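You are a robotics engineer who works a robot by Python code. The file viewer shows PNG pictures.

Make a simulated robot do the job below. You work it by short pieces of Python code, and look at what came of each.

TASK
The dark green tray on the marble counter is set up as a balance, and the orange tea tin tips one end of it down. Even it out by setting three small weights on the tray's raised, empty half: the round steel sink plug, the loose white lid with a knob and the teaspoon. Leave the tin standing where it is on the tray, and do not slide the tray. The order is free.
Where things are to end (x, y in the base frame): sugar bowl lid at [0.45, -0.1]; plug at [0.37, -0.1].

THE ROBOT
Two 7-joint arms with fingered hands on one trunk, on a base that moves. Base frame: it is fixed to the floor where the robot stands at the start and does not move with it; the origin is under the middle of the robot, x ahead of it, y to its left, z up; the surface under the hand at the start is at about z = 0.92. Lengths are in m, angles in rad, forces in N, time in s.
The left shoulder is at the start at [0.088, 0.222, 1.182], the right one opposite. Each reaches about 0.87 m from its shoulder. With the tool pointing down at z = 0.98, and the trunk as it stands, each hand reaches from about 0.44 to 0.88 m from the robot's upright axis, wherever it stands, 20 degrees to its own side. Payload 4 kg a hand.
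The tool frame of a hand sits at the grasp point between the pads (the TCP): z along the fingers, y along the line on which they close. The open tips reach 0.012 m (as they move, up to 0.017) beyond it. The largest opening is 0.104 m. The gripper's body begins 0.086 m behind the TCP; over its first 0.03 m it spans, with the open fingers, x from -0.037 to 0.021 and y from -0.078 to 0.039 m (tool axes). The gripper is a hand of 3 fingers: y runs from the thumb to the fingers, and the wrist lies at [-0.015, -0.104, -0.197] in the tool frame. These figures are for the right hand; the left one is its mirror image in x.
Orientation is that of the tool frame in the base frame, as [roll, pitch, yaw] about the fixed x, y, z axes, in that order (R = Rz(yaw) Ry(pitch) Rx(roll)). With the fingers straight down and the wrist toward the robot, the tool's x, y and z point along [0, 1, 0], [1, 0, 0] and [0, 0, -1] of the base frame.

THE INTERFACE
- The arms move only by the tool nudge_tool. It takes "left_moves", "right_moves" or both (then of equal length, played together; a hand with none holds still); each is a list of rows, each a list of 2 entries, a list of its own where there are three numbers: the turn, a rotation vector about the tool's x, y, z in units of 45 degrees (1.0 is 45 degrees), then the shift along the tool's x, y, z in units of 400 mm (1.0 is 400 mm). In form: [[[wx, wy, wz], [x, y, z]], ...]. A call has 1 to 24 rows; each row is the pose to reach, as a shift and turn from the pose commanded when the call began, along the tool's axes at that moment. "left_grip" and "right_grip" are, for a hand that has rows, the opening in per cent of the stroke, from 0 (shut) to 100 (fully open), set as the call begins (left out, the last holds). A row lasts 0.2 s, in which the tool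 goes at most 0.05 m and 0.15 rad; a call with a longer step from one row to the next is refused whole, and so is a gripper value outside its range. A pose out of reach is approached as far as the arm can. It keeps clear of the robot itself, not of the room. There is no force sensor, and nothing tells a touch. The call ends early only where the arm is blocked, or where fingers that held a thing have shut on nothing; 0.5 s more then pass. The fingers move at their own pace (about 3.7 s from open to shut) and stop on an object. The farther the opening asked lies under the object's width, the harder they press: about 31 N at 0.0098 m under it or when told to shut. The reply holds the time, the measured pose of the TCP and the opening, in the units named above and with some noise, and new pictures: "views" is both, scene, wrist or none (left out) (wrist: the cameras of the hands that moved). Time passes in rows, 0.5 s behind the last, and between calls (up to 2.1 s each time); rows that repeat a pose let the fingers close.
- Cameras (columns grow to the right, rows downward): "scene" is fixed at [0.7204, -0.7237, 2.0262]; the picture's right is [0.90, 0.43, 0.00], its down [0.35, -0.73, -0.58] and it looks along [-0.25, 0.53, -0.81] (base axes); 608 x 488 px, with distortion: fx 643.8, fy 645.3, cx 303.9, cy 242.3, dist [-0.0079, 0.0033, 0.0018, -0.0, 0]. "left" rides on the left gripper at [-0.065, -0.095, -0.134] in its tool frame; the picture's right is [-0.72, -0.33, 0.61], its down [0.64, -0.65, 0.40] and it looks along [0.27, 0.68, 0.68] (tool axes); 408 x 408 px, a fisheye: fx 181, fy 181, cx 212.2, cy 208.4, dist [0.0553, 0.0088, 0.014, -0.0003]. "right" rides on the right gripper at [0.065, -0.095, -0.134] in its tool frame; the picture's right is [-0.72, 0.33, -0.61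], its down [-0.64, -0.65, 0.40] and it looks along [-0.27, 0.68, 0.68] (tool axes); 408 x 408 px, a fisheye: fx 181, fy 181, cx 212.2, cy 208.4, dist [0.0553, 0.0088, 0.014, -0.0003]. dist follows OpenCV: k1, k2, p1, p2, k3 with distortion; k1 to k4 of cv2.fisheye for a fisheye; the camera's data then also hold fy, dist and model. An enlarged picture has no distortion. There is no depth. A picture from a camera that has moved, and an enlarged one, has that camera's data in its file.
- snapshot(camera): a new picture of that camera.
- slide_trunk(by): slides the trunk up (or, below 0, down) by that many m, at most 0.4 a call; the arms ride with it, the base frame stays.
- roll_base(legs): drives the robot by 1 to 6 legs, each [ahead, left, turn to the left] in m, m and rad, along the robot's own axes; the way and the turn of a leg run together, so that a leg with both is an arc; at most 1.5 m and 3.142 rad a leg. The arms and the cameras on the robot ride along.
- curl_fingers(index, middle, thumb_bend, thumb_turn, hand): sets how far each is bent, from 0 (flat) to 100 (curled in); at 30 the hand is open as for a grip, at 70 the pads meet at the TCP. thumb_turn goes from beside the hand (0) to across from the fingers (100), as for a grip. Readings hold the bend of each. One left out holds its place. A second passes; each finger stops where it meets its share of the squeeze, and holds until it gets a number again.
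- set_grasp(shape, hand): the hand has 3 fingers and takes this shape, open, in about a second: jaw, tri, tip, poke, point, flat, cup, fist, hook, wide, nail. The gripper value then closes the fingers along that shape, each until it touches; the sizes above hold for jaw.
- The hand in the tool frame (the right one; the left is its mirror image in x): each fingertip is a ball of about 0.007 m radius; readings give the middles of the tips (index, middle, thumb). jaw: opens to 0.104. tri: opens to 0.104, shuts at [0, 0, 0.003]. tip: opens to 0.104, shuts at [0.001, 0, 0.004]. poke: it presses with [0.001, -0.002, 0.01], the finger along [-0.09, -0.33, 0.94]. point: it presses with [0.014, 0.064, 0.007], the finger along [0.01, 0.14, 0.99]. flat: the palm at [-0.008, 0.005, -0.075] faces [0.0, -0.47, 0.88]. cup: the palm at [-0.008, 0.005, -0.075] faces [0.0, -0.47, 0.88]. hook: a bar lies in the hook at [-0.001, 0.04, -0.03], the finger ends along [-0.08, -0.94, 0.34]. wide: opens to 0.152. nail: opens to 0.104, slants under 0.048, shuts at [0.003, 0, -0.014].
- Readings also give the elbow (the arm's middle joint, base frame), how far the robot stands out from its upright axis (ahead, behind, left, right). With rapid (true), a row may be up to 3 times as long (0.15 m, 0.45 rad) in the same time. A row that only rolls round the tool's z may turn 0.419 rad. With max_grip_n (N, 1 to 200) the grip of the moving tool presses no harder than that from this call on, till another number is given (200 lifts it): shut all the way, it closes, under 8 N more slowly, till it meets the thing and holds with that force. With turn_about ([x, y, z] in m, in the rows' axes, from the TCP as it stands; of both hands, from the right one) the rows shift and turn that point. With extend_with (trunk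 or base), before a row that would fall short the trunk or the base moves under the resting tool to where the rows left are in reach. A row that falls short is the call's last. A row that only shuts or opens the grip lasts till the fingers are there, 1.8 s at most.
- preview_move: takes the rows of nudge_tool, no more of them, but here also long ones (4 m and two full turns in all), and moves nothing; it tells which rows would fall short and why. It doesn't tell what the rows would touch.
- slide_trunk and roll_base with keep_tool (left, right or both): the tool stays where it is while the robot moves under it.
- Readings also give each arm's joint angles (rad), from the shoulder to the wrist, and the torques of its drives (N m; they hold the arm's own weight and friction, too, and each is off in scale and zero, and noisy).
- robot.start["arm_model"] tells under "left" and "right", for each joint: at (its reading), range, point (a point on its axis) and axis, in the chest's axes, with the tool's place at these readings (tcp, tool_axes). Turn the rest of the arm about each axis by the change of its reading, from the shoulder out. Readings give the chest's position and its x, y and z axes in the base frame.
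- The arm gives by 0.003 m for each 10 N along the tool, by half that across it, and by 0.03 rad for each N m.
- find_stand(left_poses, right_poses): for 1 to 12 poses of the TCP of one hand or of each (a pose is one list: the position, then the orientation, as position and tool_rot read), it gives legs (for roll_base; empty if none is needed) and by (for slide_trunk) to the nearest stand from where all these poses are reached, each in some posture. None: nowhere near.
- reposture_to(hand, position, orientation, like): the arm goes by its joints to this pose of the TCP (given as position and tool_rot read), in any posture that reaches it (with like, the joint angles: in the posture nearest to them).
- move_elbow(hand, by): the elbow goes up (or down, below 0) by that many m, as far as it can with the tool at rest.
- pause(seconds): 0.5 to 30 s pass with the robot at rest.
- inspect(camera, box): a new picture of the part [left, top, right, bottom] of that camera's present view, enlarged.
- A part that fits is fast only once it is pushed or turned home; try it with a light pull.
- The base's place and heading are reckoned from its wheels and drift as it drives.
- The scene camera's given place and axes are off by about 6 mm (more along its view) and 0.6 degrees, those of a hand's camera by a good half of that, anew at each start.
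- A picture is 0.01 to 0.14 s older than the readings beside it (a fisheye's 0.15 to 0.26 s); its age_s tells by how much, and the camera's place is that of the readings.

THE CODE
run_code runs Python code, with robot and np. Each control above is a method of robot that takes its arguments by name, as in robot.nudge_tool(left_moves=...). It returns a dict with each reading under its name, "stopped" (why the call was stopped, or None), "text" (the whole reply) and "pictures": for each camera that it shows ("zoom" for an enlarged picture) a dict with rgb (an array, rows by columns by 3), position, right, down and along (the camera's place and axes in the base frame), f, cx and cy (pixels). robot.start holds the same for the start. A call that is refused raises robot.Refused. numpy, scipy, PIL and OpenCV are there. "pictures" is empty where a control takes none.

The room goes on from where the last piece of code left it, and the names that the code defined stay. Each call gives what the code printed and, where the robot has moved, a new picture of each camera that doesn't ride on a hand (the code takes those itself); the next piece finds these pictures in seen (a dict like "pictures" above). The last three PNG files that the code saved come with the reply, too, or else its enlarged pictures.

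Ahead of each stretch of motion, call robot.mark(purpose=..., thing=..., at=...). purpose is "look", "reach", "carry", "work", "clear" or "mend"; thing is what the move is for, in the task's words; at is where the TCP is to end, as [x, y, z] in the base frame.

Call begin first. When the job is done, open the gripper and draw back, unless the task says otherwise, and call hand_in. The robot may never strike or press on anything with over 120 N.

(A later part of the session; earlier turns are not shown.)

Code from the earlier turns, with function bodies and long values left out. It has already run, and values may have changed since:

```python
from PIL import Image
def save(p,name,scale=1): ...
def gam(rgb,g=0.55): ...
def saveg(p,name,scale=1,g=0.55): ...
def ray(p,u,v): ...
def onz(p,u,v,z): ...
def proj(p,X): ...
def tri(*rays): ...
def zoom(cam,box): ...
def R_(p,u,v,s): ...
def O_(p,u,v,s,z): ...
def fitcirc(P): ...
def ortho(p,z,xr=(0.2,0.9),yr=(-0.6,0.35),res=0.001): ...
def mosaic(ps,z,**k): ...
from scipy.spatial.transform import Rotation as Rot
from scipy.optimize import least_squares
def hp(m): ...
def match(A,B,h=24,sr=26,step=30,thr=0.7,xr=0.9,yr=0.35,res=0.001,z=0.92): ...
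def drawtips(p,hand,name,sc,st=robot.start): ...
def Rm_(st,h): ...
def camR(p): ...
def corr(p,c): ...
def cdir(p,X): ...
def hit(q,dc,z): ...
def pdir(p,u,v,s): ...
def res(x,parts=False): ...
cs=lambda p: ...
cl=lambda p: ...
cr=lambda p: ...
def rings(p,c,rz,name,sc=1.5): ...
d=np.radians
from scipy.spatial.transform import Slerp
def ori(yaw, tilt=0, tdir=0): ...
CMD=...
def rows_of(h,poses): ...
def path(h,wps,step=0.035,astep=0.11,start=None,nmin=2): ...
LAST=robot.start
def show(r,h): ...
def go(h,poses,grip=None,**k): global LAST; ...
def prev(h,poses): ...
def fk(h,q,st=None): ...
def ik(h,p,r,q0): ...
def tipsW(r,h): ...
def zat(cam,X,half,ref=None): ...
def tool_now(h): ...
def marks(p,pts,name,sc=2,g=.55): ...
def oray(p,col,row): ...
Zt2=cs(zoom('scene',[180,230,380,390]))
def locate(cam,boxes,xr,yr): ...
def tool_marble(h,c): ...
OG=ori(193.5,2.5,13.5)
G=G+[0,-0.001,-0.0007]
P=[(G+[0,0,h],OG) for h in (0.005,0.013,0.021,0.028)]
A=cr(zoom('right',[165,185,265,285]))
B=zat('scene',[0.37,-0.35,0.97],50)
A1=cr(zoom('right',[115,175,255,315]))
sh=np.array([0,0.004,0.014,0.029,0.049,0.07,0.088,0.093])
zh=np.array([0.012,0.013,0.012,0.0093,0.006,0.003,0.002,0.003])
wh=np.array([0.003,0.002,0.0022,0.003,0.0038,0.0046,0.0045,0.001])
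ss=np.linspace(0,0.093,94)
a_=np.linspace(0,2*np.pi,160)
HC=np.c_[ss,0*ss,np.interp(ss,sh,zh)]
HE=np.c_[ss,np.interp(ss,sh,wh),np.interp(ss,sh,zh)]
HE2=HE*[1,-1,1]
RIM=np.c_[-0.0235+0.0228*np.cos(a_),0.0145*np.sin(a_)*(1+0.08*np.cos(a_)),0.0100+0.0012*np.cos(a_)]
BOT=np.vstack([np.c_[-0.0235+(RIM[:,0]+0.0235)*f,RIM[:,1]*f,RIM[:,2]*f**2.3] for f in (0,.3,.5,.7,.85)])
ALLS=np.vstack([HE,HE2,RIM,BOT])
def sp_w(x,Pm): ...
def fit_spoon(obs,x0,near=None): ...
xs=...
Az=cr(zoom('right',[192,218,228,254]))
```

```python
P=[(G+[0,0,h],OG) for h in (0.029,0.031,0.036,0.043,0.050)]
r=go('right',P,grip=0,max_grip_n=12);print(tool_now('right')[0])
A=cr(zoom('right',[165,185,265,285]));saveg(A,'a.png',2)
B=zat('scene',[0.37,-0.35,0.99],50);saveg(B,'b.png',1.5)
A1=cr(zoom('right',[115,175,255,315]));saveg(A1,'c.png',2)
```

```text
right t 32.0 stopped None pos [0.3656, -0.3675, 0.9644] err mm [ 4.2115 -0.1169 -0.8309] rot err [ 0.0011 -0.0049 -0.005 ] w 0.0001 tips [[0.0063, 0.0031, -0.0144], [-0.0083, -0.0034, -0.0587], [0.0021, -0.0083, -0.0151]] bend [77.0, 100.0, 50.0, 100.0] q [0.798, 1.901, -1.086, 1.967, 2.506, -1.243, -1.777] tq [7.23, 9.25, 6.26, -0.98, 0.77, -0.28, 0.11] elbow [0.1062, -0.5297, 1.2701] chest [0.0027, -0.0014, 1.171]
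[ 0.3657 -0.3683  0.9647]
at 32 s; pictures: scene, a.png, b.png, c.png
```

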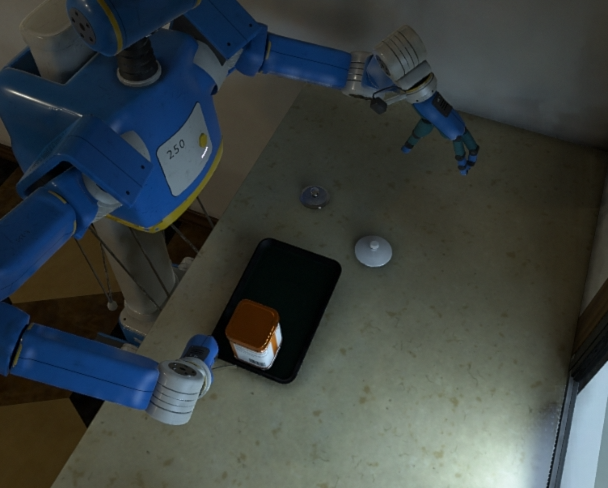

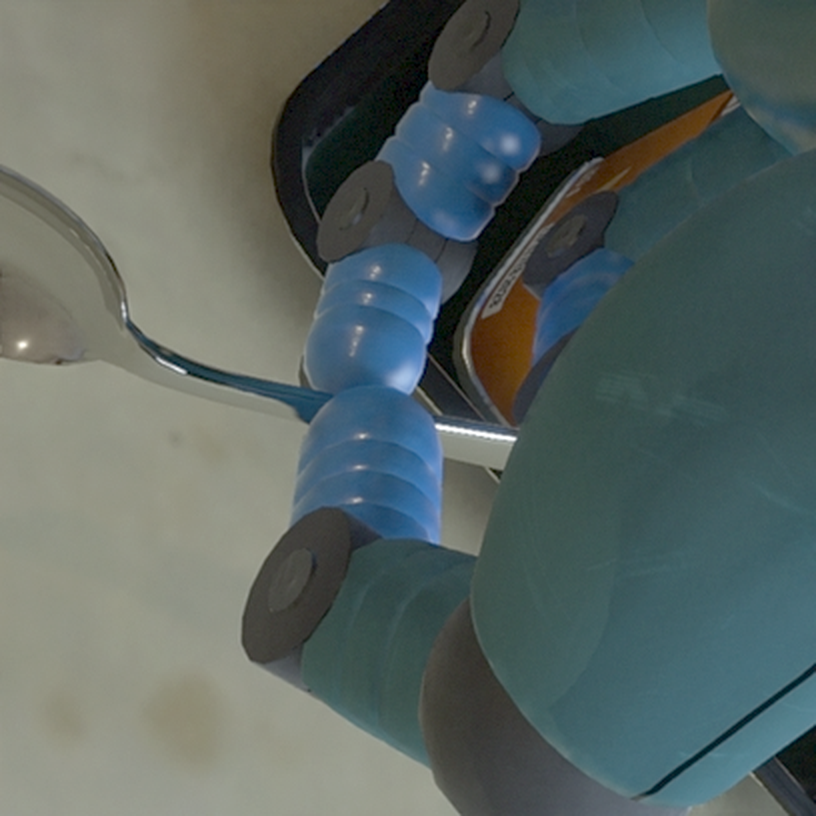

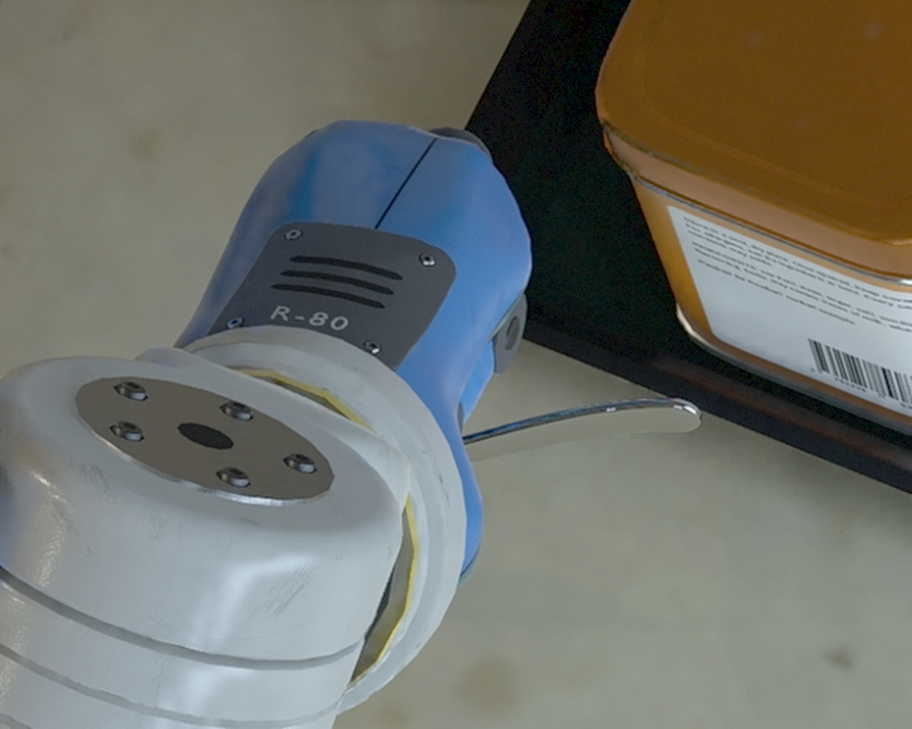

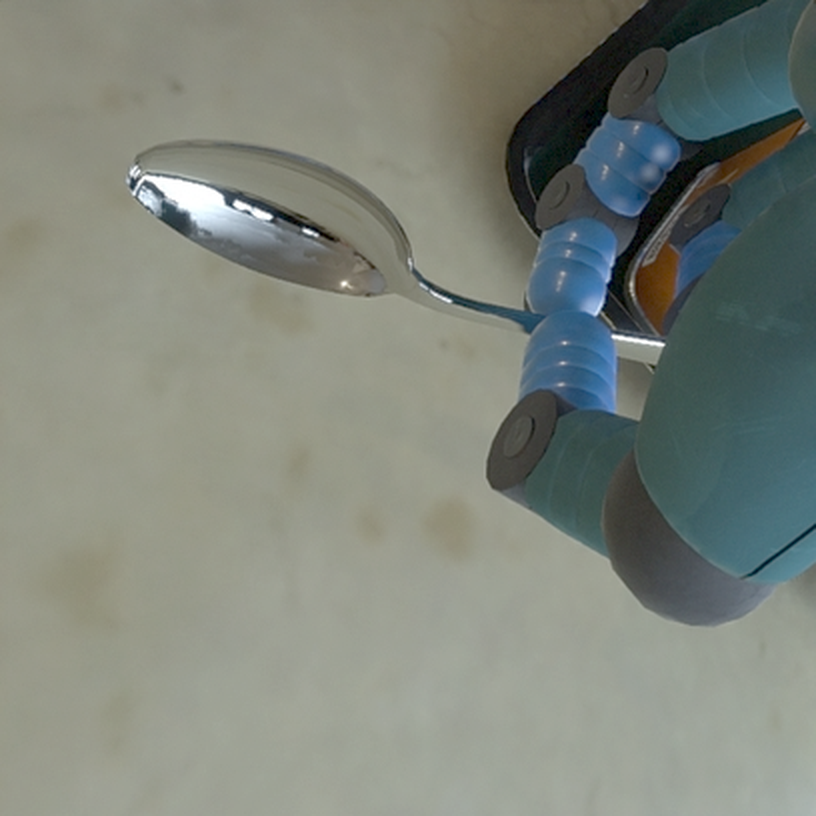

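```python
xs=fit_spoon([(A1,2,RIM[80:81],[(128,176)]),(A1,2,RIM,[(200,140),(300,158),(385,205),(200,240),(300,283),(360,296)]),(A,2,HE,[(160,355),(230,380),(300,395),(480,432)]),(B,1.5,HC[-1:],[(699,417)]),(B,1.5,HE,[(475,437),(560,415),(640,403)])],np.r_[0.337,-0.379,0.967,d(85),d(-15),d(28)],near=np.array([0.361,-0.370,0.974]))
marks(A1,sp_w(xs,ALLS[::6]),'b.png');marks(B,sp_w(xs,ALLS[::6]),'c.png',1.5)
Az=cr(zoom('right',[192,218,228,254]));saveg(Az,'a.png',2,0.5)
```

```text
neck [ 0.3342 -0.3781  0.9715] rpy [81.5211 -9.7915 28.3179] cost 17.737834038828623 lowest [ 0.3171 -0.4006  0.9546] tip [ 0.298  -0.4075  0.9647] end [ 0.4162 -0.3373  0.9878]
at 32 s; pictures: b.png, c.png, a.png
```

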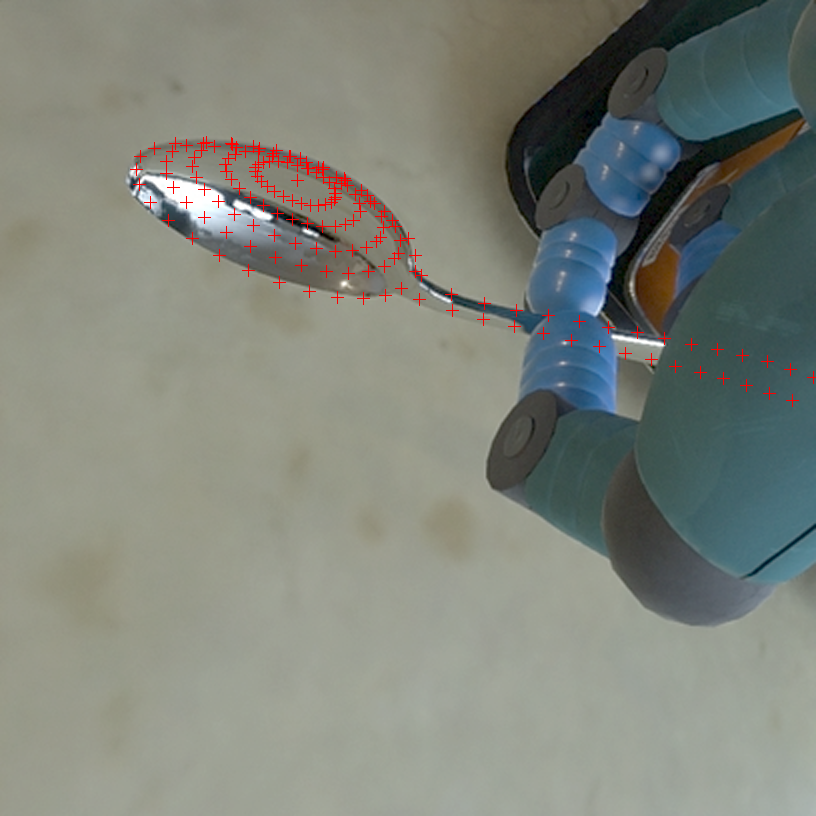

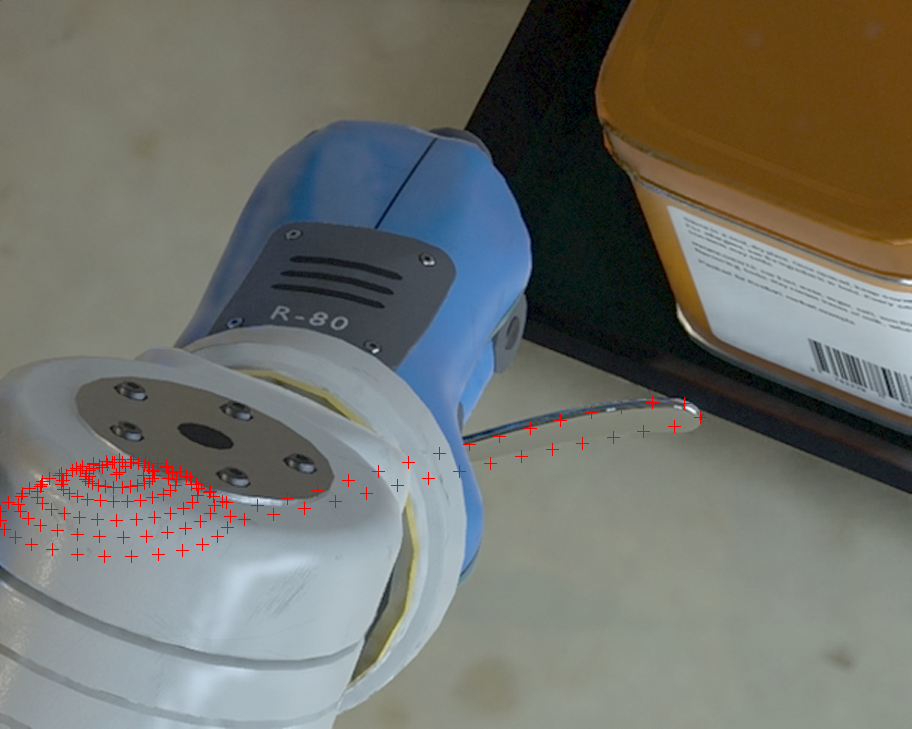

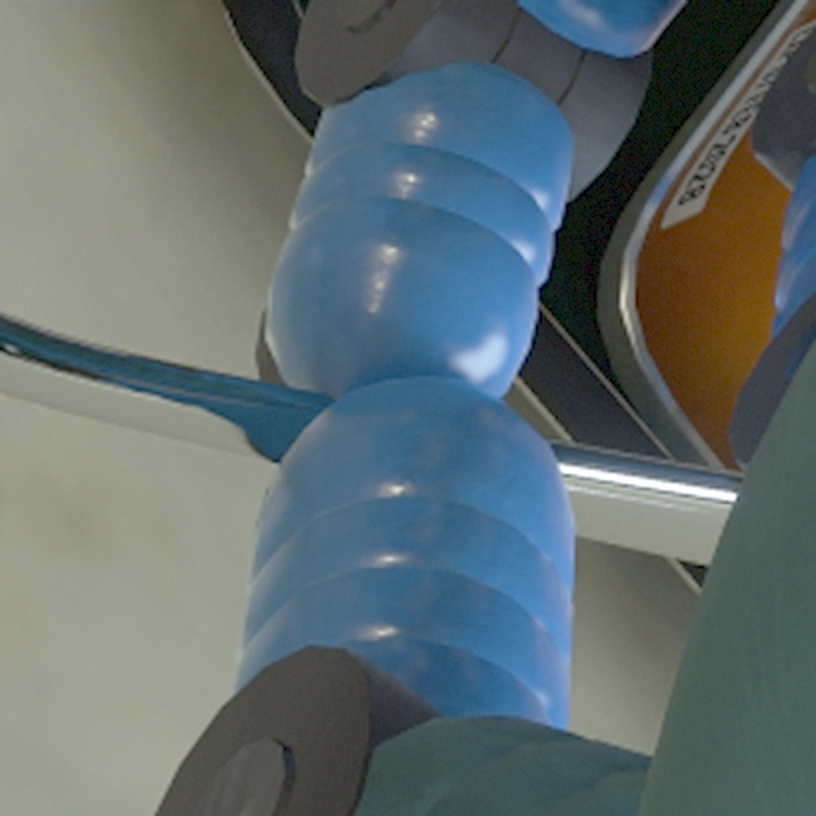

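```python
# spoon in the tool frame
Tp=np.array([0.3625,-0.3675,0.9652]);Tr=OG
SPR=Tr.inv()*Rot.from_euler('xyz',xs[3:]);SPP=Tr.inv().apply(xs[:3]-Tp)
OP=Rot.from_euler('xyz',[d(63),d(3),d(2)])*SPR.inv();print(OP.as_matrix().T)
print(prev('right',[([0.36,-0.368,1.01],ori(180)),([0.37,-0.33,1.075],ori(175)),([0.40,-0.2,1.075],OP),([0.415,-0.155,1.0],OP),([0.415,-0.16,0.94],OP)])['stopped'])
OM=Slerp([0,1],Rot.concatenate([OG,OP]))(0.3)
P=path('right',[([0.361,-0.368,1.005],OM)],step=0.014,astep=0.06)
r=go('right',P)
A2=cr(zoom('right',[115,175,255,315]))
Image.fromarray(gam(np.hstack([A1['rgb'],A2['rgb']]))).resize((1428,714)).save('a.png')
```

```text
[[-0.9572  0.2615  0.1244]
 [ 0.2107  0.9236 -0.3204]
 [-0.1987 -0.2805 -0.9391]]
every row is in reach
right fingertips at the last pose, as now bent (base frame): [[0.415, -0.151, 0.953], [0.438, -0.149, 0.995], [0.418, -0.163, 0.957]]
None
right t 33.2 stopped None pos [0.3657, -0.3664, 1.0034] err mm [ 4.7  1.6 -1.6] rot err [ 0.0022 -0.0026  0.0028] w 0.0001 tips [[0.0065, 0.0038, -0.0141], [-0.0083, -0.0034, -0.0587], [0.0029, -0.0084, -0.0149]] bend [76.0, 100.0, 50.0, 100.0] q [0.853, 1.96, -1.014, 2.023, 2.456, -1.264, -1.51] tq [7.11, 8.15, 6.34, -1.48, 0.64, -0.07, 0.14] elbow [0.0933, -0.5265, 1.2891] chest [0.0025, -0.0012, 1.171]
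at 33 s; pictures: scene, a.png
```

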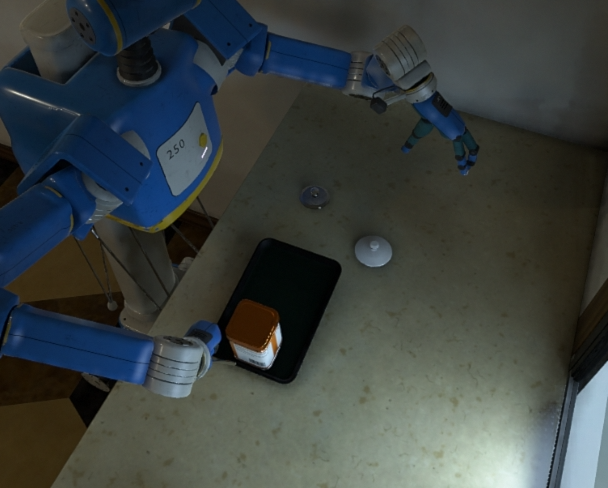

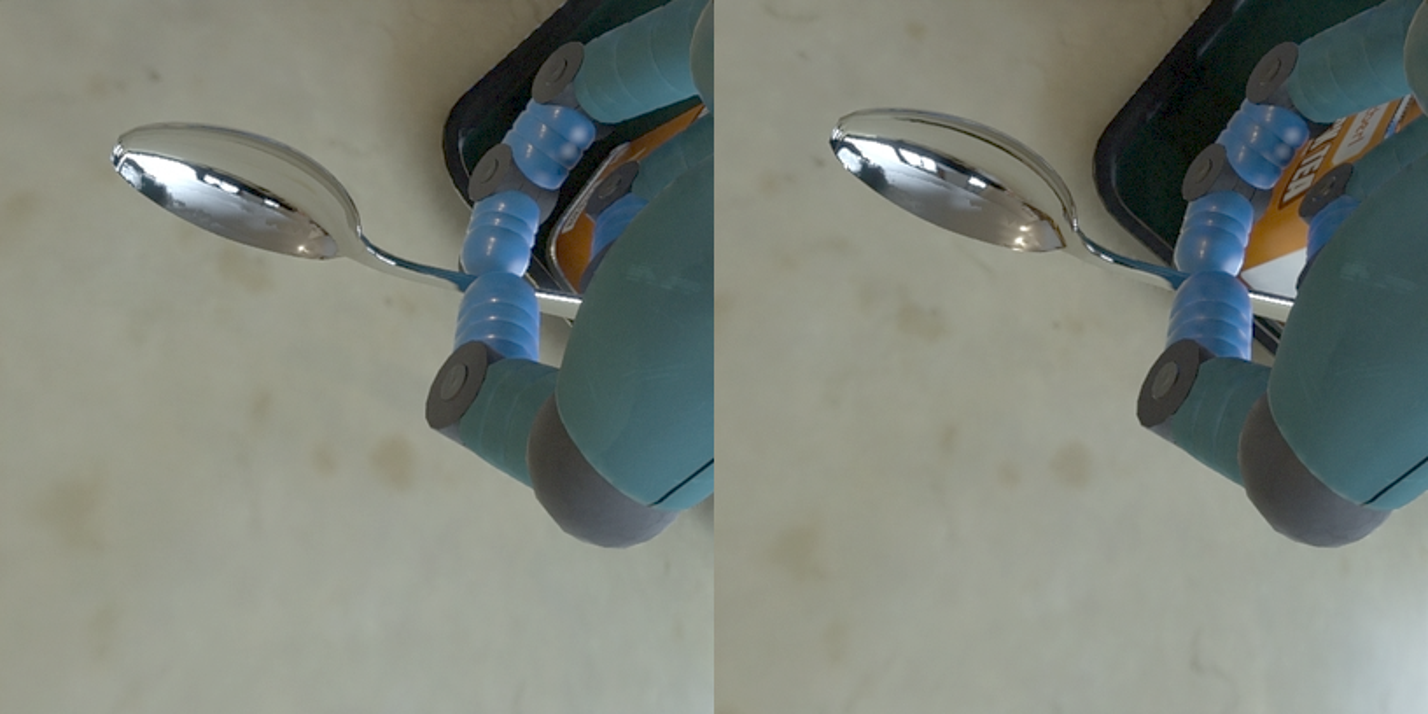

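```python
NECK=np.array([0.385,-0.160,0.954]);GP=NECK-OP.apply(SPP);print(GP)
S_=Slerp([0,1],Rot.concatenate([OG,OP]))
robot.mark(purpose='carry',thing='teaspoon',at=GP.tolist())
P=path('right',[([0.364,-0.366,1.055],S_(0.45)),([0.373,-0.33,1.077],S_(0.6)),([0.402,-0.205,1.077],S_(0.95)),([GP[0]-.002,-0.160,1.045],OP),([GP[0],-0.156,0.982],OP)],step=0.03);print(len(P))
r=go('right',P);print(tool_now('right')[0])
A1=cr(zoom('right',[115,175,255,315]));saveg(A1,'a.png',2,.45)
Rn=cr(robot.snapshot(camera='right')['pictures']['right']);saveg(Rn,'b.png',2,.45)
B=zat('scene',[0.41,-0.17,1.0],85);saveg(B,'c.png',1.5,.45)
```

```text
[ 0.4132 -0.1665  0.9431]
14
right t 36.4 stopped None pos [0.416, -0.1552, 0.9809] err mm [ 2.8314  0.8    -1.1   ] rot err [0.0044 0.0042 0.0007] w 0.0001 tips [[0.0041, 0.004, -0.0134], [-0.0083, -0.0034, -0.0587], [0.0034, -0.0085, -0.0145]] bend [76.0, 100.0, 50.0, 100.0] q [1.161, 1.264, -1.03, 2.15, 1.794, -1.295, -0.178] tq [13.18, 5.27, 7.12, 0.47, 0.33, 0.34, 0.05] elbow [0.2823, -0.4768, 1.1908] chest [0.0044, -0.0001, 1.1699]
[ 0.4157 -0.1549  0.9813]
at 36 s; pictures: scene, a.png, b.png, c.png
```

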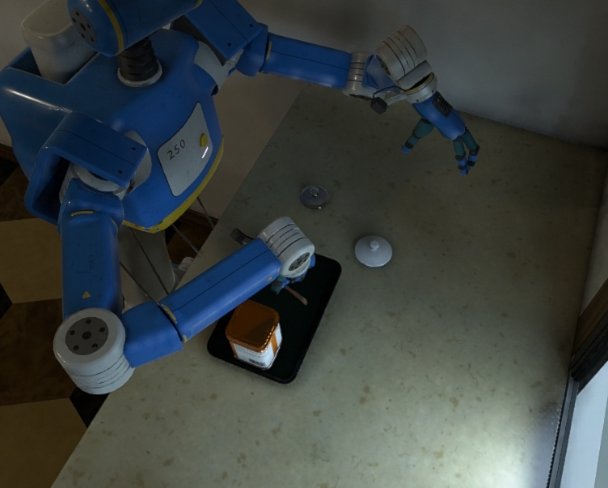

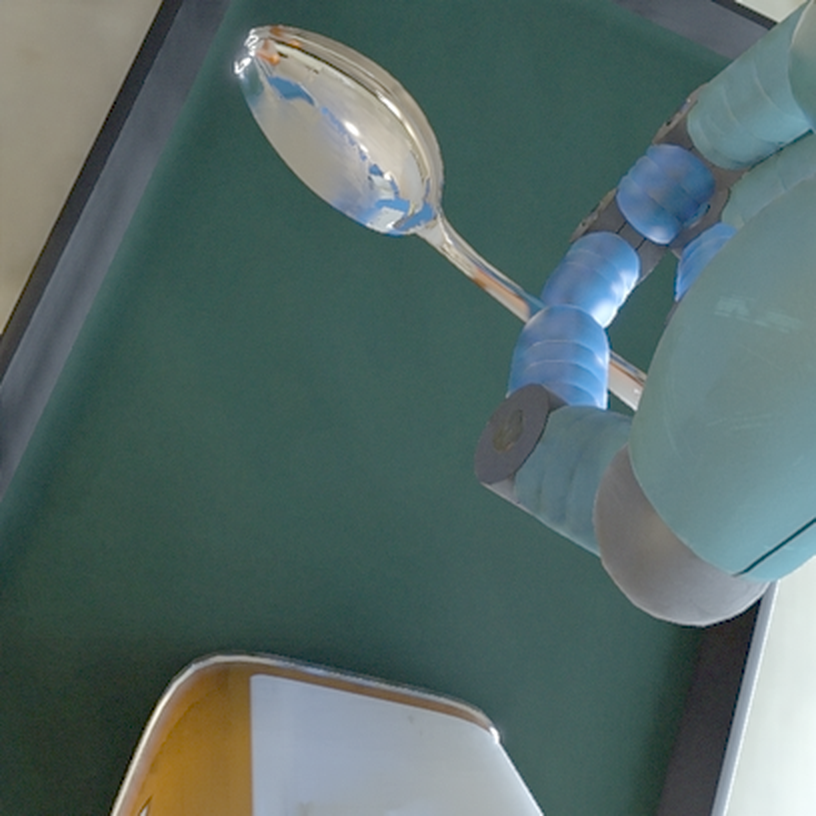

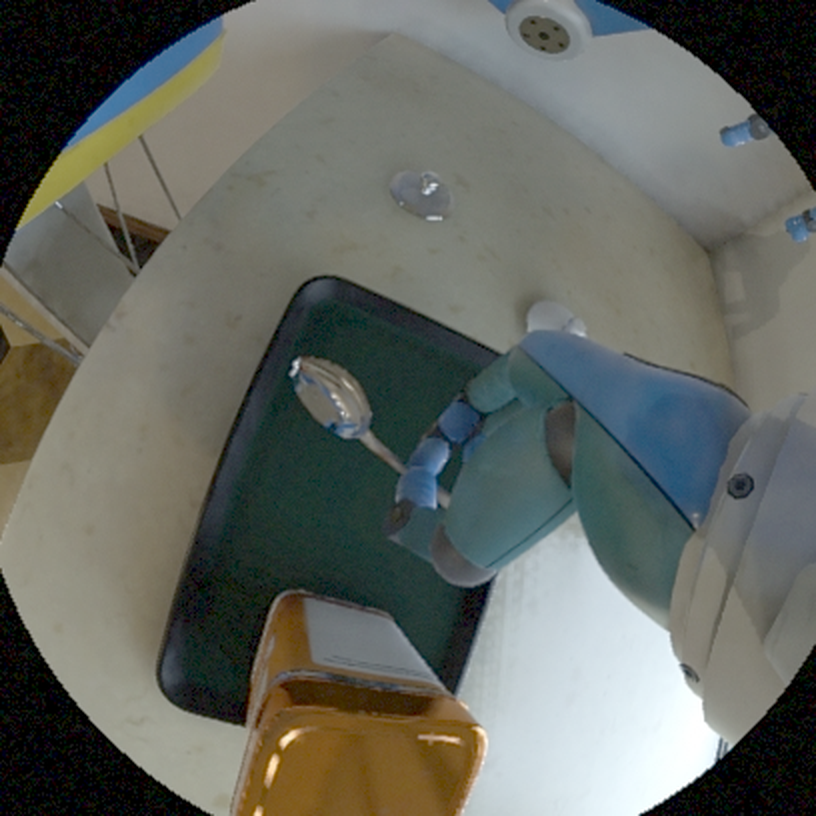

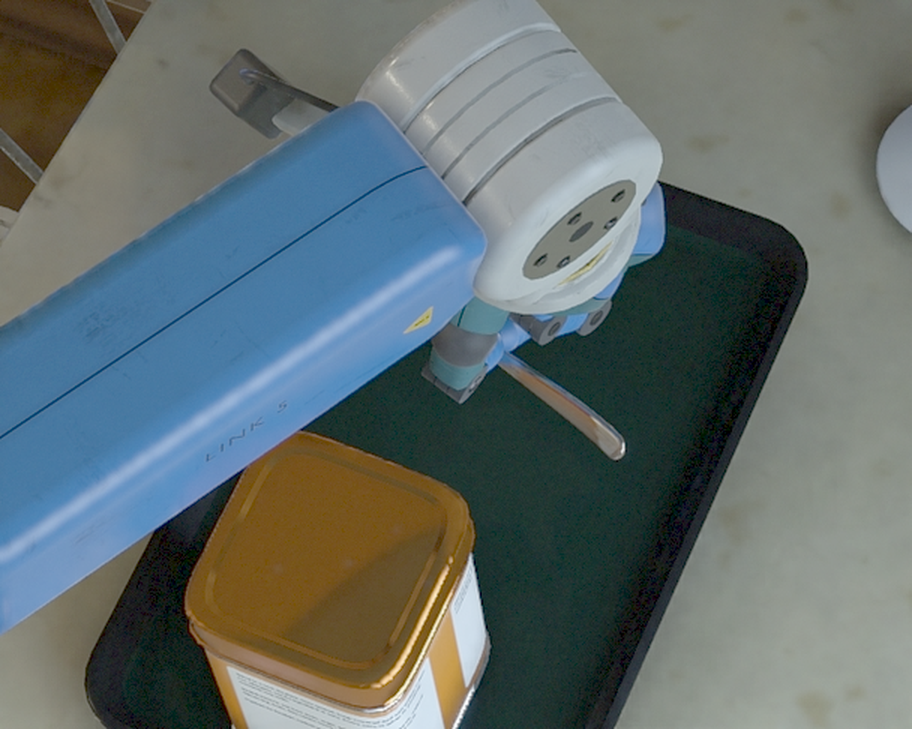

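```python
c,M=locate('right',[[20,160,120,260],[20,240,120,340],[70,80,170,180],[150,40,250,140],[230,60,330,160],[240,260,340,360]],(0.18,0.7),(-0.4,0.3));TM=tool_marble('right',c);print(TM)
A1c=corr(A1,c)
xs=fit_spoon([(A1c,2,RIM[80:81],[(240,48)]),(A1c,2,RIM,[(290,27),(380,66),(436,145),(270,140),(330,205),(390,235)]),(A1c,2,HC,[(455,248),(490,279),(525,307),(625,380)]),(B,1.5,HC[-1:],[(623,457)]),(B,1.5,HC,[(515,366),(560,400),(600,433)])],np.r_[0.388,-0.145,0.995,d(35),d(3),d(-12)],near=TM+OP.apply([0.0037,-0.002,-0.009]))
marks(A1c,sp_w(xs,ALLS[::6]),'a.png')
RT=[corr(cr(zoom('right',b)),c) for b in ([100,120,200,220],[170,120,270,220],[70,190,170,290],[60,270,160,370],[150,200,260,310],[150,270,260,380])]
k=dict(xr=(0.30,0.52),yr=(-0.33,-0.02),res=0.0004)
Image.fromarray(gam(np.vstack([ortho(Zt2,0.95,**k)[0],mosaic(RT,0.95,**k)[0]]),.38)).save('b.png');print(RT[0]['position'])
```

```text
n 287 cam shift (base) mm [-1.4019  0.7447  5.6672] rot [-0.0025  0.0027 -0.0014] rms 0.26473491141448807
[ 0.4139 -0.1547  0.9867]
neck [ 0.3882 -0.1355  0.989 ] rpy [ 51.665    1.4571 -21.134 ] cost 9.67729684514838 lowest [ 0.3627 -0.1397  0.9842] tip [ 0.3426 -0.1255  0.9954] end [ 0.4741 -0.1712  0.9885]
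[ 0.3627 -0.1885  1.151 ]
at 36 s; pictures: a.png, b.png
```

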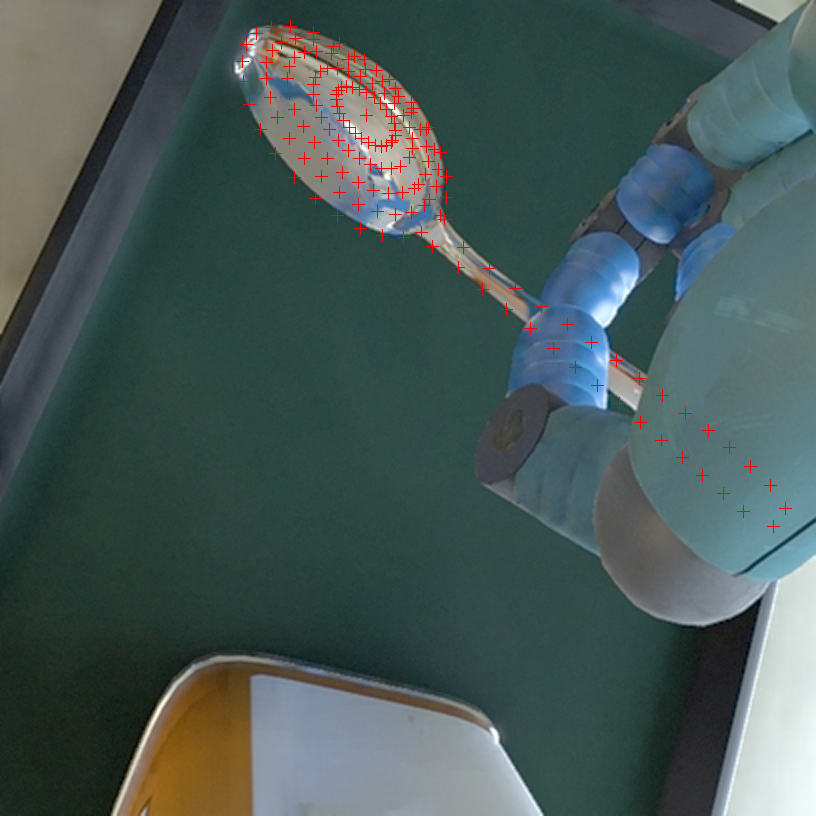

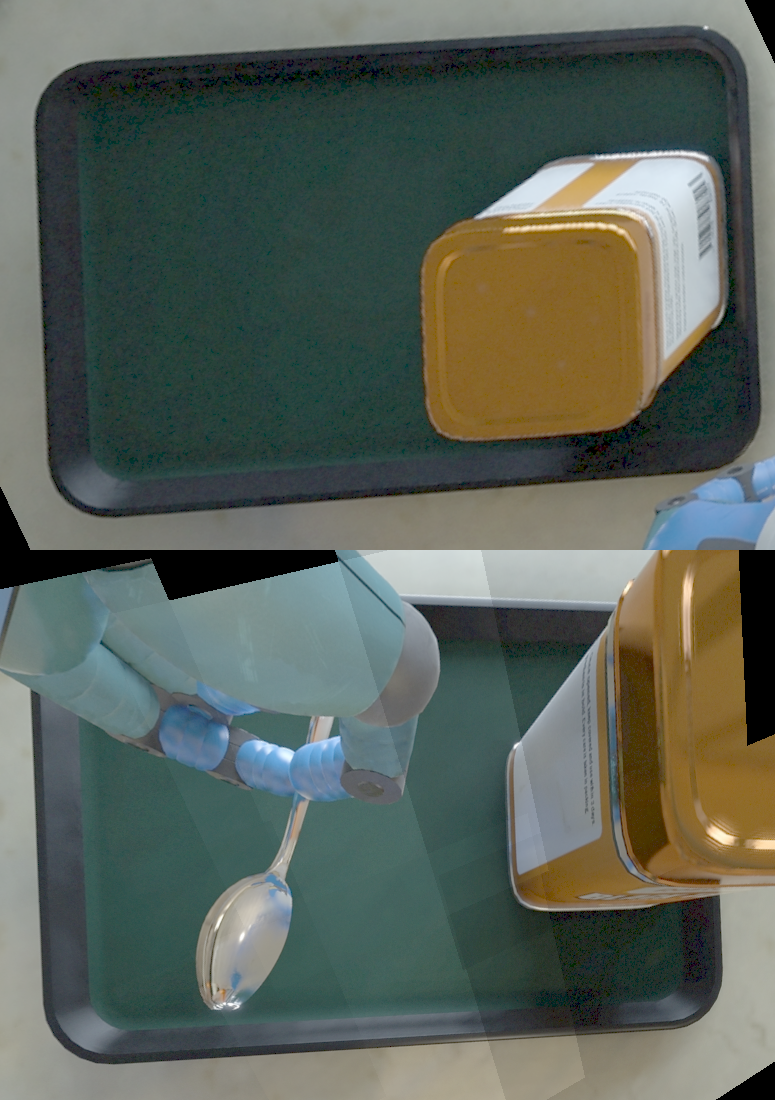

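```python
def shiftcam(p,v): q=dict(p);q['position']=p['position']+np.array(v);return q
MO=np.array([-0.0022,0.0004,0.0005])
Tp=np.array([0.4158,-0.155,0.9811])+MO
A1c=shiftcam(A1,MO)
xs=fit_spoon([(A1c,2,RIM[80:81],[(240,48)]),(A1c,2,RIM,[(290,27),(380,66),(436,145),(270,140),(330,205),(390,235)]),(A1c,2,HC,[(455,248),(490,279),(525,307),(625,380)]),(B,1.5,HC[-1:],[(623,457)]),(B,1.5,HC,[(515,366),(560,400),(600,433)])],xs-[0,0,.004,0,0,0],near=Tp+OP.apply([0.0037,-0.002,-0.009]))
SPR=OP.inv()*Rot.from_euler('xyz',xs[3:]);SPP=OP.inv().apply(xs[:3]-Tp)
floor=lambda X:0.9388+0.113*(np.asarray(X)[...,1]+0.18-0.035*(np.asarray(X)[...,0]-0.413))
OP2=Rot.from_euler('xyz',[xs[3]+d(3),d(1),d(2)])*SPR.inv();print(OP2.as_matrix().T)
NECK=np.array([0.385,-0.153,0.95]);W=(OP2*SPR).apply(ALLS)+NECK;gap=W[:,2]-floor(W);print(gap[:188].min(),gap[188:].min(),W[188:348,1].min(),W[188:,1].max())
NECK[2]-=gap.min();GP=NECK-OP2.apply(SPP);print(GP)
print('tin edge in tool',OP2.inv().apply(np.array([[0.378,-0.239,1.047],[0.415,-0.238,1.047],[0.452,-0.236,1.047]])-GP))
for t in ([0.004,0.004,-0.0134],[0.0034,-0.0085,-0.0145],[0.003,0.013,-0.014]):
    X=GP+OP2.apply(t);print('tip over floor',X[2]-floor(X))
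```

```text
neck [ 0.3878 -0.1355  0.9858] rpy [ 53.9686   0.7347 -20.4386] cost 5.738464568411219 lowest [ 0.3625 -0.1398  0.9801] tip [ 0.342  -0.1261  0.9913] end [ 0.4741 -0.1702  0.9863]
[[-0.9838 -0.1294  0.1242]
 [-0.159   0.9496 -0.2702]
 [-0.0829 -0.2856 -0.9548]]
0.00428810881153574 0.0032623524161471407 -0.17014609979721887 -0.15153567673970683
[ 0.4161 -0.1606  0.942 ]
tin edge in tool [[ 0.0606 -0.0967 -0.0747]
 [ 0.0241 -0.1017 -0.0781]
 [-0.0125 -0.1056 -0.0817]]
tip over floor 0.012389253673733891
tip over floor 0.01805039503564898
tip over floor 0.009404630188910579
at 36 s; pictures: none, as the robot has not moved
```

```python
CMD['right'][0]=Tp.copy()
GP=GP+[0,-0.004,0]
robot.mark(purpose='carry',thing='teaspoon',at=GP.tolist())
P=path('right',[(GP+[0,0,0.005],OP2)],step=0.01,astep=0.07);print(len(P))
r=go('right',P);Tn=tool_now('right')[0];print(Tn)
A1=cr(zoom('right',[115,175,255,315]));saveg(A1,'a.png',2,.5)
B=zat('scene',[0.41,-0.17,0.98],70);saveg(B,'c.png',1.5,.45)
BX2=[[20,160,120,260],[20,240,120,340],[70,80,170,180],[150,40,250,140],[230,60,330,160],[240,260,340,360]]
c,M=locate('right',BX2,(0.18,0.7),(-0.4,0.3));TM=tool_marble('right',c);print(TM)
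```

```text
7
right t 38.2 stopped None pos [0.4197, -0.1651, 0.947] err mm [ 3.6162 -0.4533  0.0286] rot err [ 0.0019  0.0028 -0.0064] w 0.0001 tips [[0.0041, 0.004, -0.0134], [-0.0083, -0.0034, -0.0587], [0.0034, -0.0085, -0.0145]] bend [76.0, 100.0, 50.0, 100.0] q [1.091, 1.216, -1.051, 2.075, 1.841, -1.325, -0.637] tq [13.57, 5.96, 7.41, 1.62, 0.44, 0.25, 0.18] elbow [0.2847, -0.4766, 1.17] chest [0.0029, 0.0001, 1.1707]
[ 0.4194 -0.1654  0.9468]
n 280 cam shift (base) mm [-1.9887  1.178   1.6597] rot [-0.0004  0.0033 -0.0075] rms 0.24453484664940794
[ 0.4173 -0.1646  0.9484]
at 38 s; pictures: scene, a.png, c.png
```

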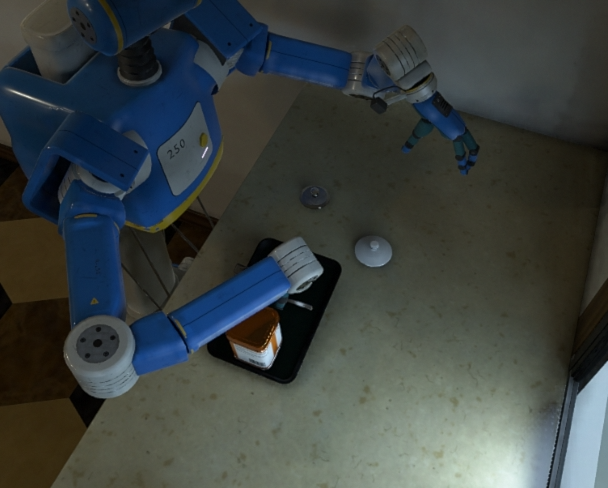

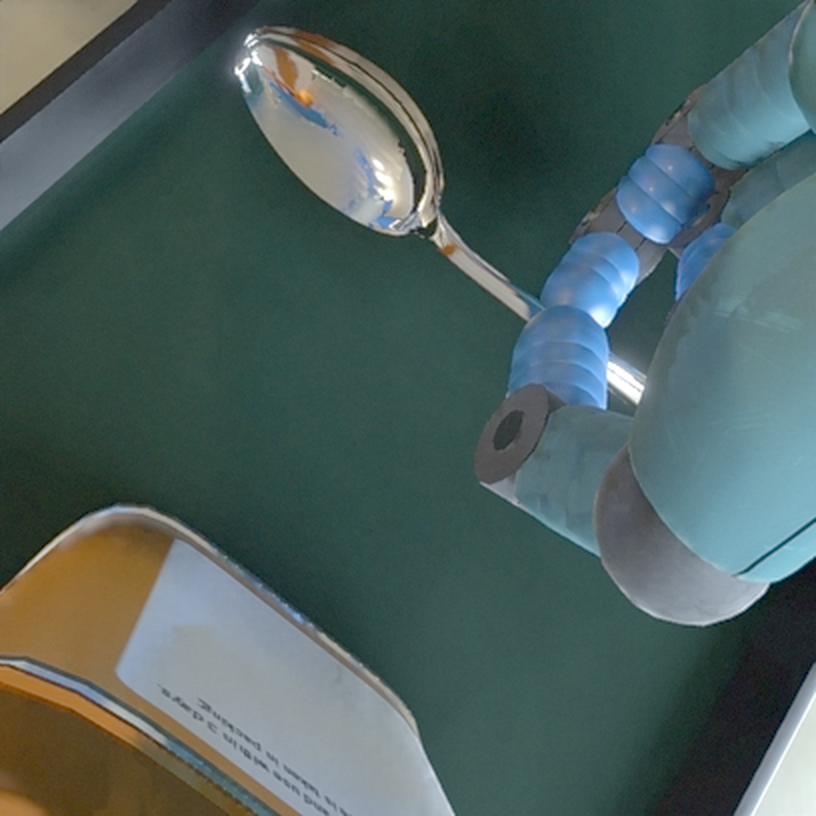

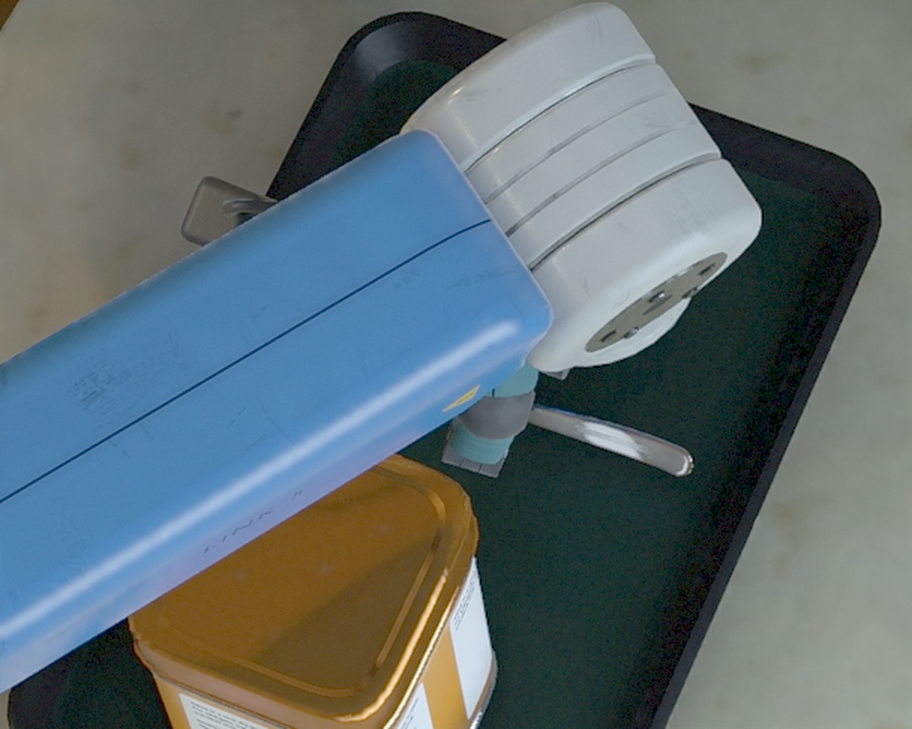

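```python
GF=GP+[-0.001,0,-0.0003]
r=go('right',[(GP+[0,0,0.002],OP2),(GF,OP2)])
robot.mark(purpose='clear',thing='teaspoon',at=GF.tolist())
r=go('right',[(GF,OP2)],grip=14)
A1=cr(zoom('right',[115,175,255,315]));saveg(A1,'a.png',2,.5)
B=zat('scene',[0.41,-0.17,0.98],70);saveg(B,'c.png',1.5,.45)
```

```text
right t 38.9 stopped None pos [0.4179, -0.1657, 0.9431] err mm [ 2.8162 -1.0533  1.4286] rot err [-0.001   0.0014  0.0019] w 0.0001 tips [[0.0041, 0.004, -0.0134], [-0.0083, -0.0034, -0.0587], [0.0029, -0.0085, -0.0152]] bend [76.0, 100.0, 50.0, 100.0] q [1.084, 1.21, -1.056, 2.077, 1.831, -1.319, -0.642] tq [13.65, 5.95, 7.01, 0.96, 0.42, 0.23, 0.13] elbow [0.289, -0.473, 1.1685] chest [0.0028, 0.0002, 1.1707]
right t 40.0 stopped None pos [0.4179, -0.1658, 0.9434] err mm [ 2.8162 -1.1533  1.7286] rot err [-0.001   0.0014  0.0019] w 0.0156 tips [[0.003, 0.0152, -0.0125], [-0.0085, -0.0043, -0.0501], [0.0034, -0.0162, -0.0152]] bend [73.0, 95.0, 50.0, 100.0] q [1.084, 1.21, -1.056, 2.077, 1.831, -1.319, -0.642] tq [13.79, 5.93, 6.66, 1.34, 0.46, 0.17, 0.17] elbow [0.289, -0.473, 1.1685] chest [0.0027, 0.0001, 1.1707]
at 40 s; pictures: scene, a.png, c.png
```

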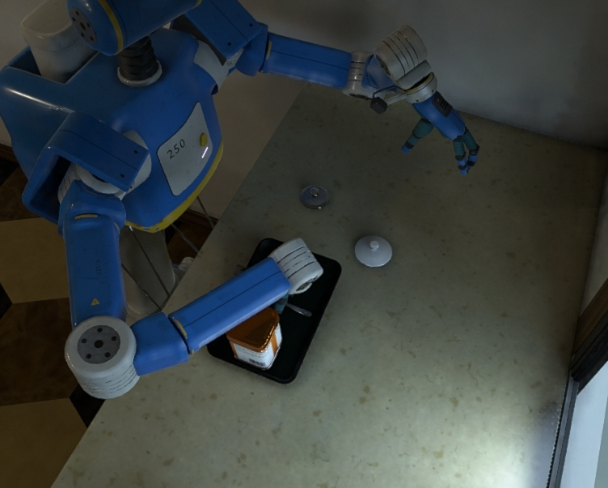

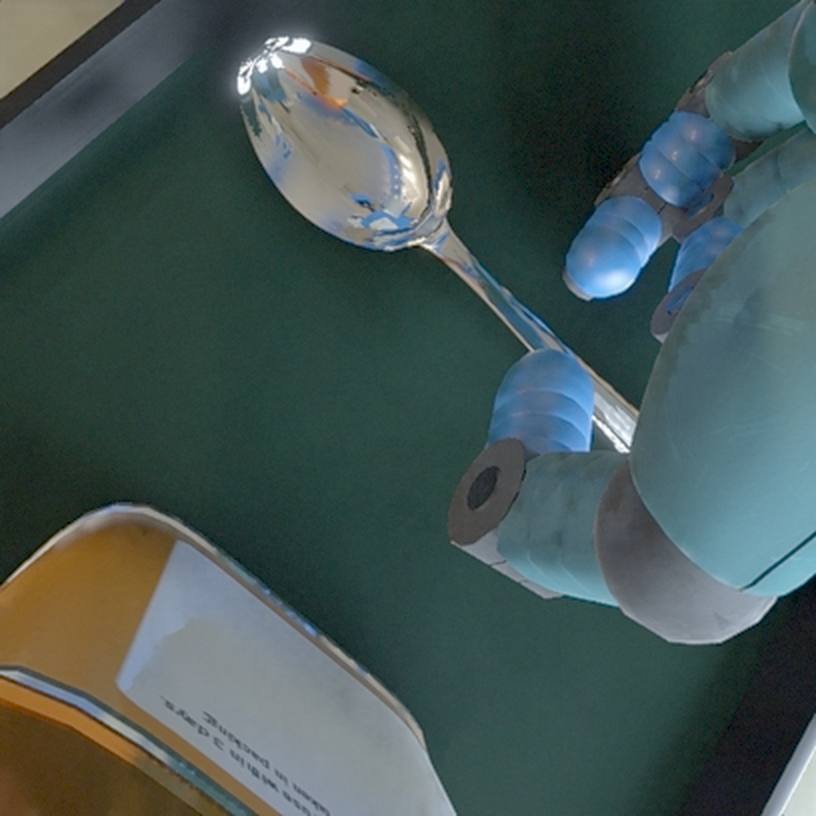

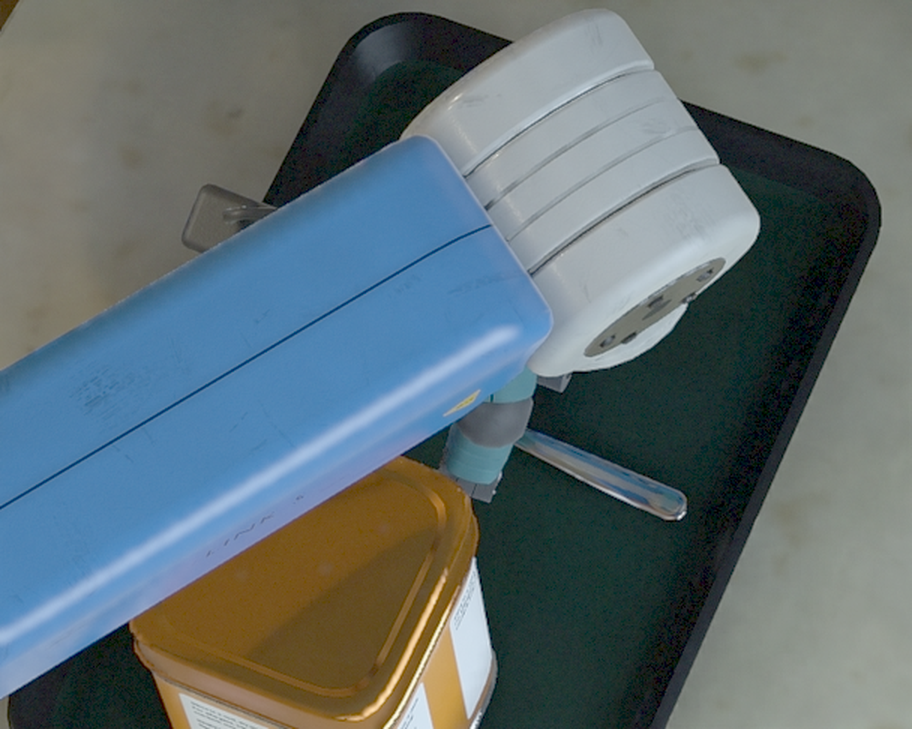

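```python
A1c=shiftcam(A1,MO)
for nm,uv,z in (('tip',(258,55),0.951),('rim+',(400,88),0.954),('rim-',(290,205),0.948),('neck',(438,238),0.953),('h',(530,325),0.95)): print(nm,O_(A1c,*uv,2,z))
print('end',O_(B,686,510,1.5,0.943),O_(B,530,440,1.5,0.948))
```

```text
tip [ 0.342  -0.1649  0.951 ]
rim+ [ 0.3631 -0.1512  0.954 ]
rim- [ 0.365  -0.1794  0.948 ]
neck [ 0.3874 -0.1666  0.953 ]
h [ 0.411 -0.165  0.95 ]
end [ 0.481  -0.1655  0.943 ] [ 0.4299 -0.1664  0.948 ]
at 40 s; pictures: none, as the robot has not moved
```

```python
robot.mark(purpose='clear',thing='teaspoon',at=[0.416,-0.165,1.053])
z0=LAST['chest position'][2]
r=robot.slide_trunk(by=0.11);LAST=r
CMD['right'][0]=CMD['right'][0]+[0,0,r['chest position'][2]-z0];show(r,'right');print(r['left_position'])
PLUG=np.array([0.3573,0.1197]);LID=np.array([0.5303,0.0356])
for y in (180,170):
    prev('right',[([0.375,0.03,1.03],ori(y)),([0.357,0.12,0.98],ori(y)),([0.357,0.12,0.94],ori(y)),([0.357,0.11,1.0],ori(y)),([0.37,-0.1,1.0],ori(y,6)),([0.37,-0.1,0.96],ori(y,6)),([0.37,-0.1,1.0],ori(y)),([0.53,0.035,1.0],ori(y-10)),([0.53,0.035,0.95],ori(y-10)),([0.45,-0.1,0.97],ori(y,6))])
Zt3=cs(zoom('scene',[180,230,380,390]))
k=dict(xr=(0.30,0.52),yr=(-0.33,-0.02),res=0.0004)
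RT=[shiftcam(cr(zoom('right',b)),MO) for b in ([100,150,200,250],[170,150,270,250],[80,210,180,310],[80,270,180,370],[150,200,260,310],[150,270,260,380])]
Image.fromarray(gam(np.vstack([ortho(Zt3,0.95,**k)[0],mosaic(RT,0.95,**k)[0]]),.38)).save('b.png')
```

```text
right t 42.0 stopped None pos [0.4174, -0.1649, 1.0517] err mm [ 2.3162 -0.2533 -1.0714] rot err [-0.001   0.0014  0.0019] w 0.0153 tips [[0.003, 0.0152, -0.0125], [-0.0083, -0.0044, -0.0466], [0.0028, -0.0147, -0.0154]] bend [73.0, 93.0, 50.0, 100.0] q [1.091, 1.215, -1.066, 2.08, 1.834, -1.312, -0.644] tq [14.15, 6.52, 6.91, 1.43, 0.54, 0.09, 0.17] elbow [0.2865, -0.4764, 1.2799] chest [0.0031, -0.0004, 1.2818]
[0.5937, 0.1457, 1.2418]
every row is in reach
right fingertips at the last pose, as now bent (base frame): [[0.45, -0.087, 0.984], [0.461, -0.11, 1.015], [0.45, -0.117, 0.982]]
every row is in reach
right fingertips at the last pose, as now bent (base frame): [[0.453, -0.087, 0.984], [0.46, -0.111, 1.015], [0.448, -0.117, 0.983]]
at 42 s; pictures: scene, b.png
```

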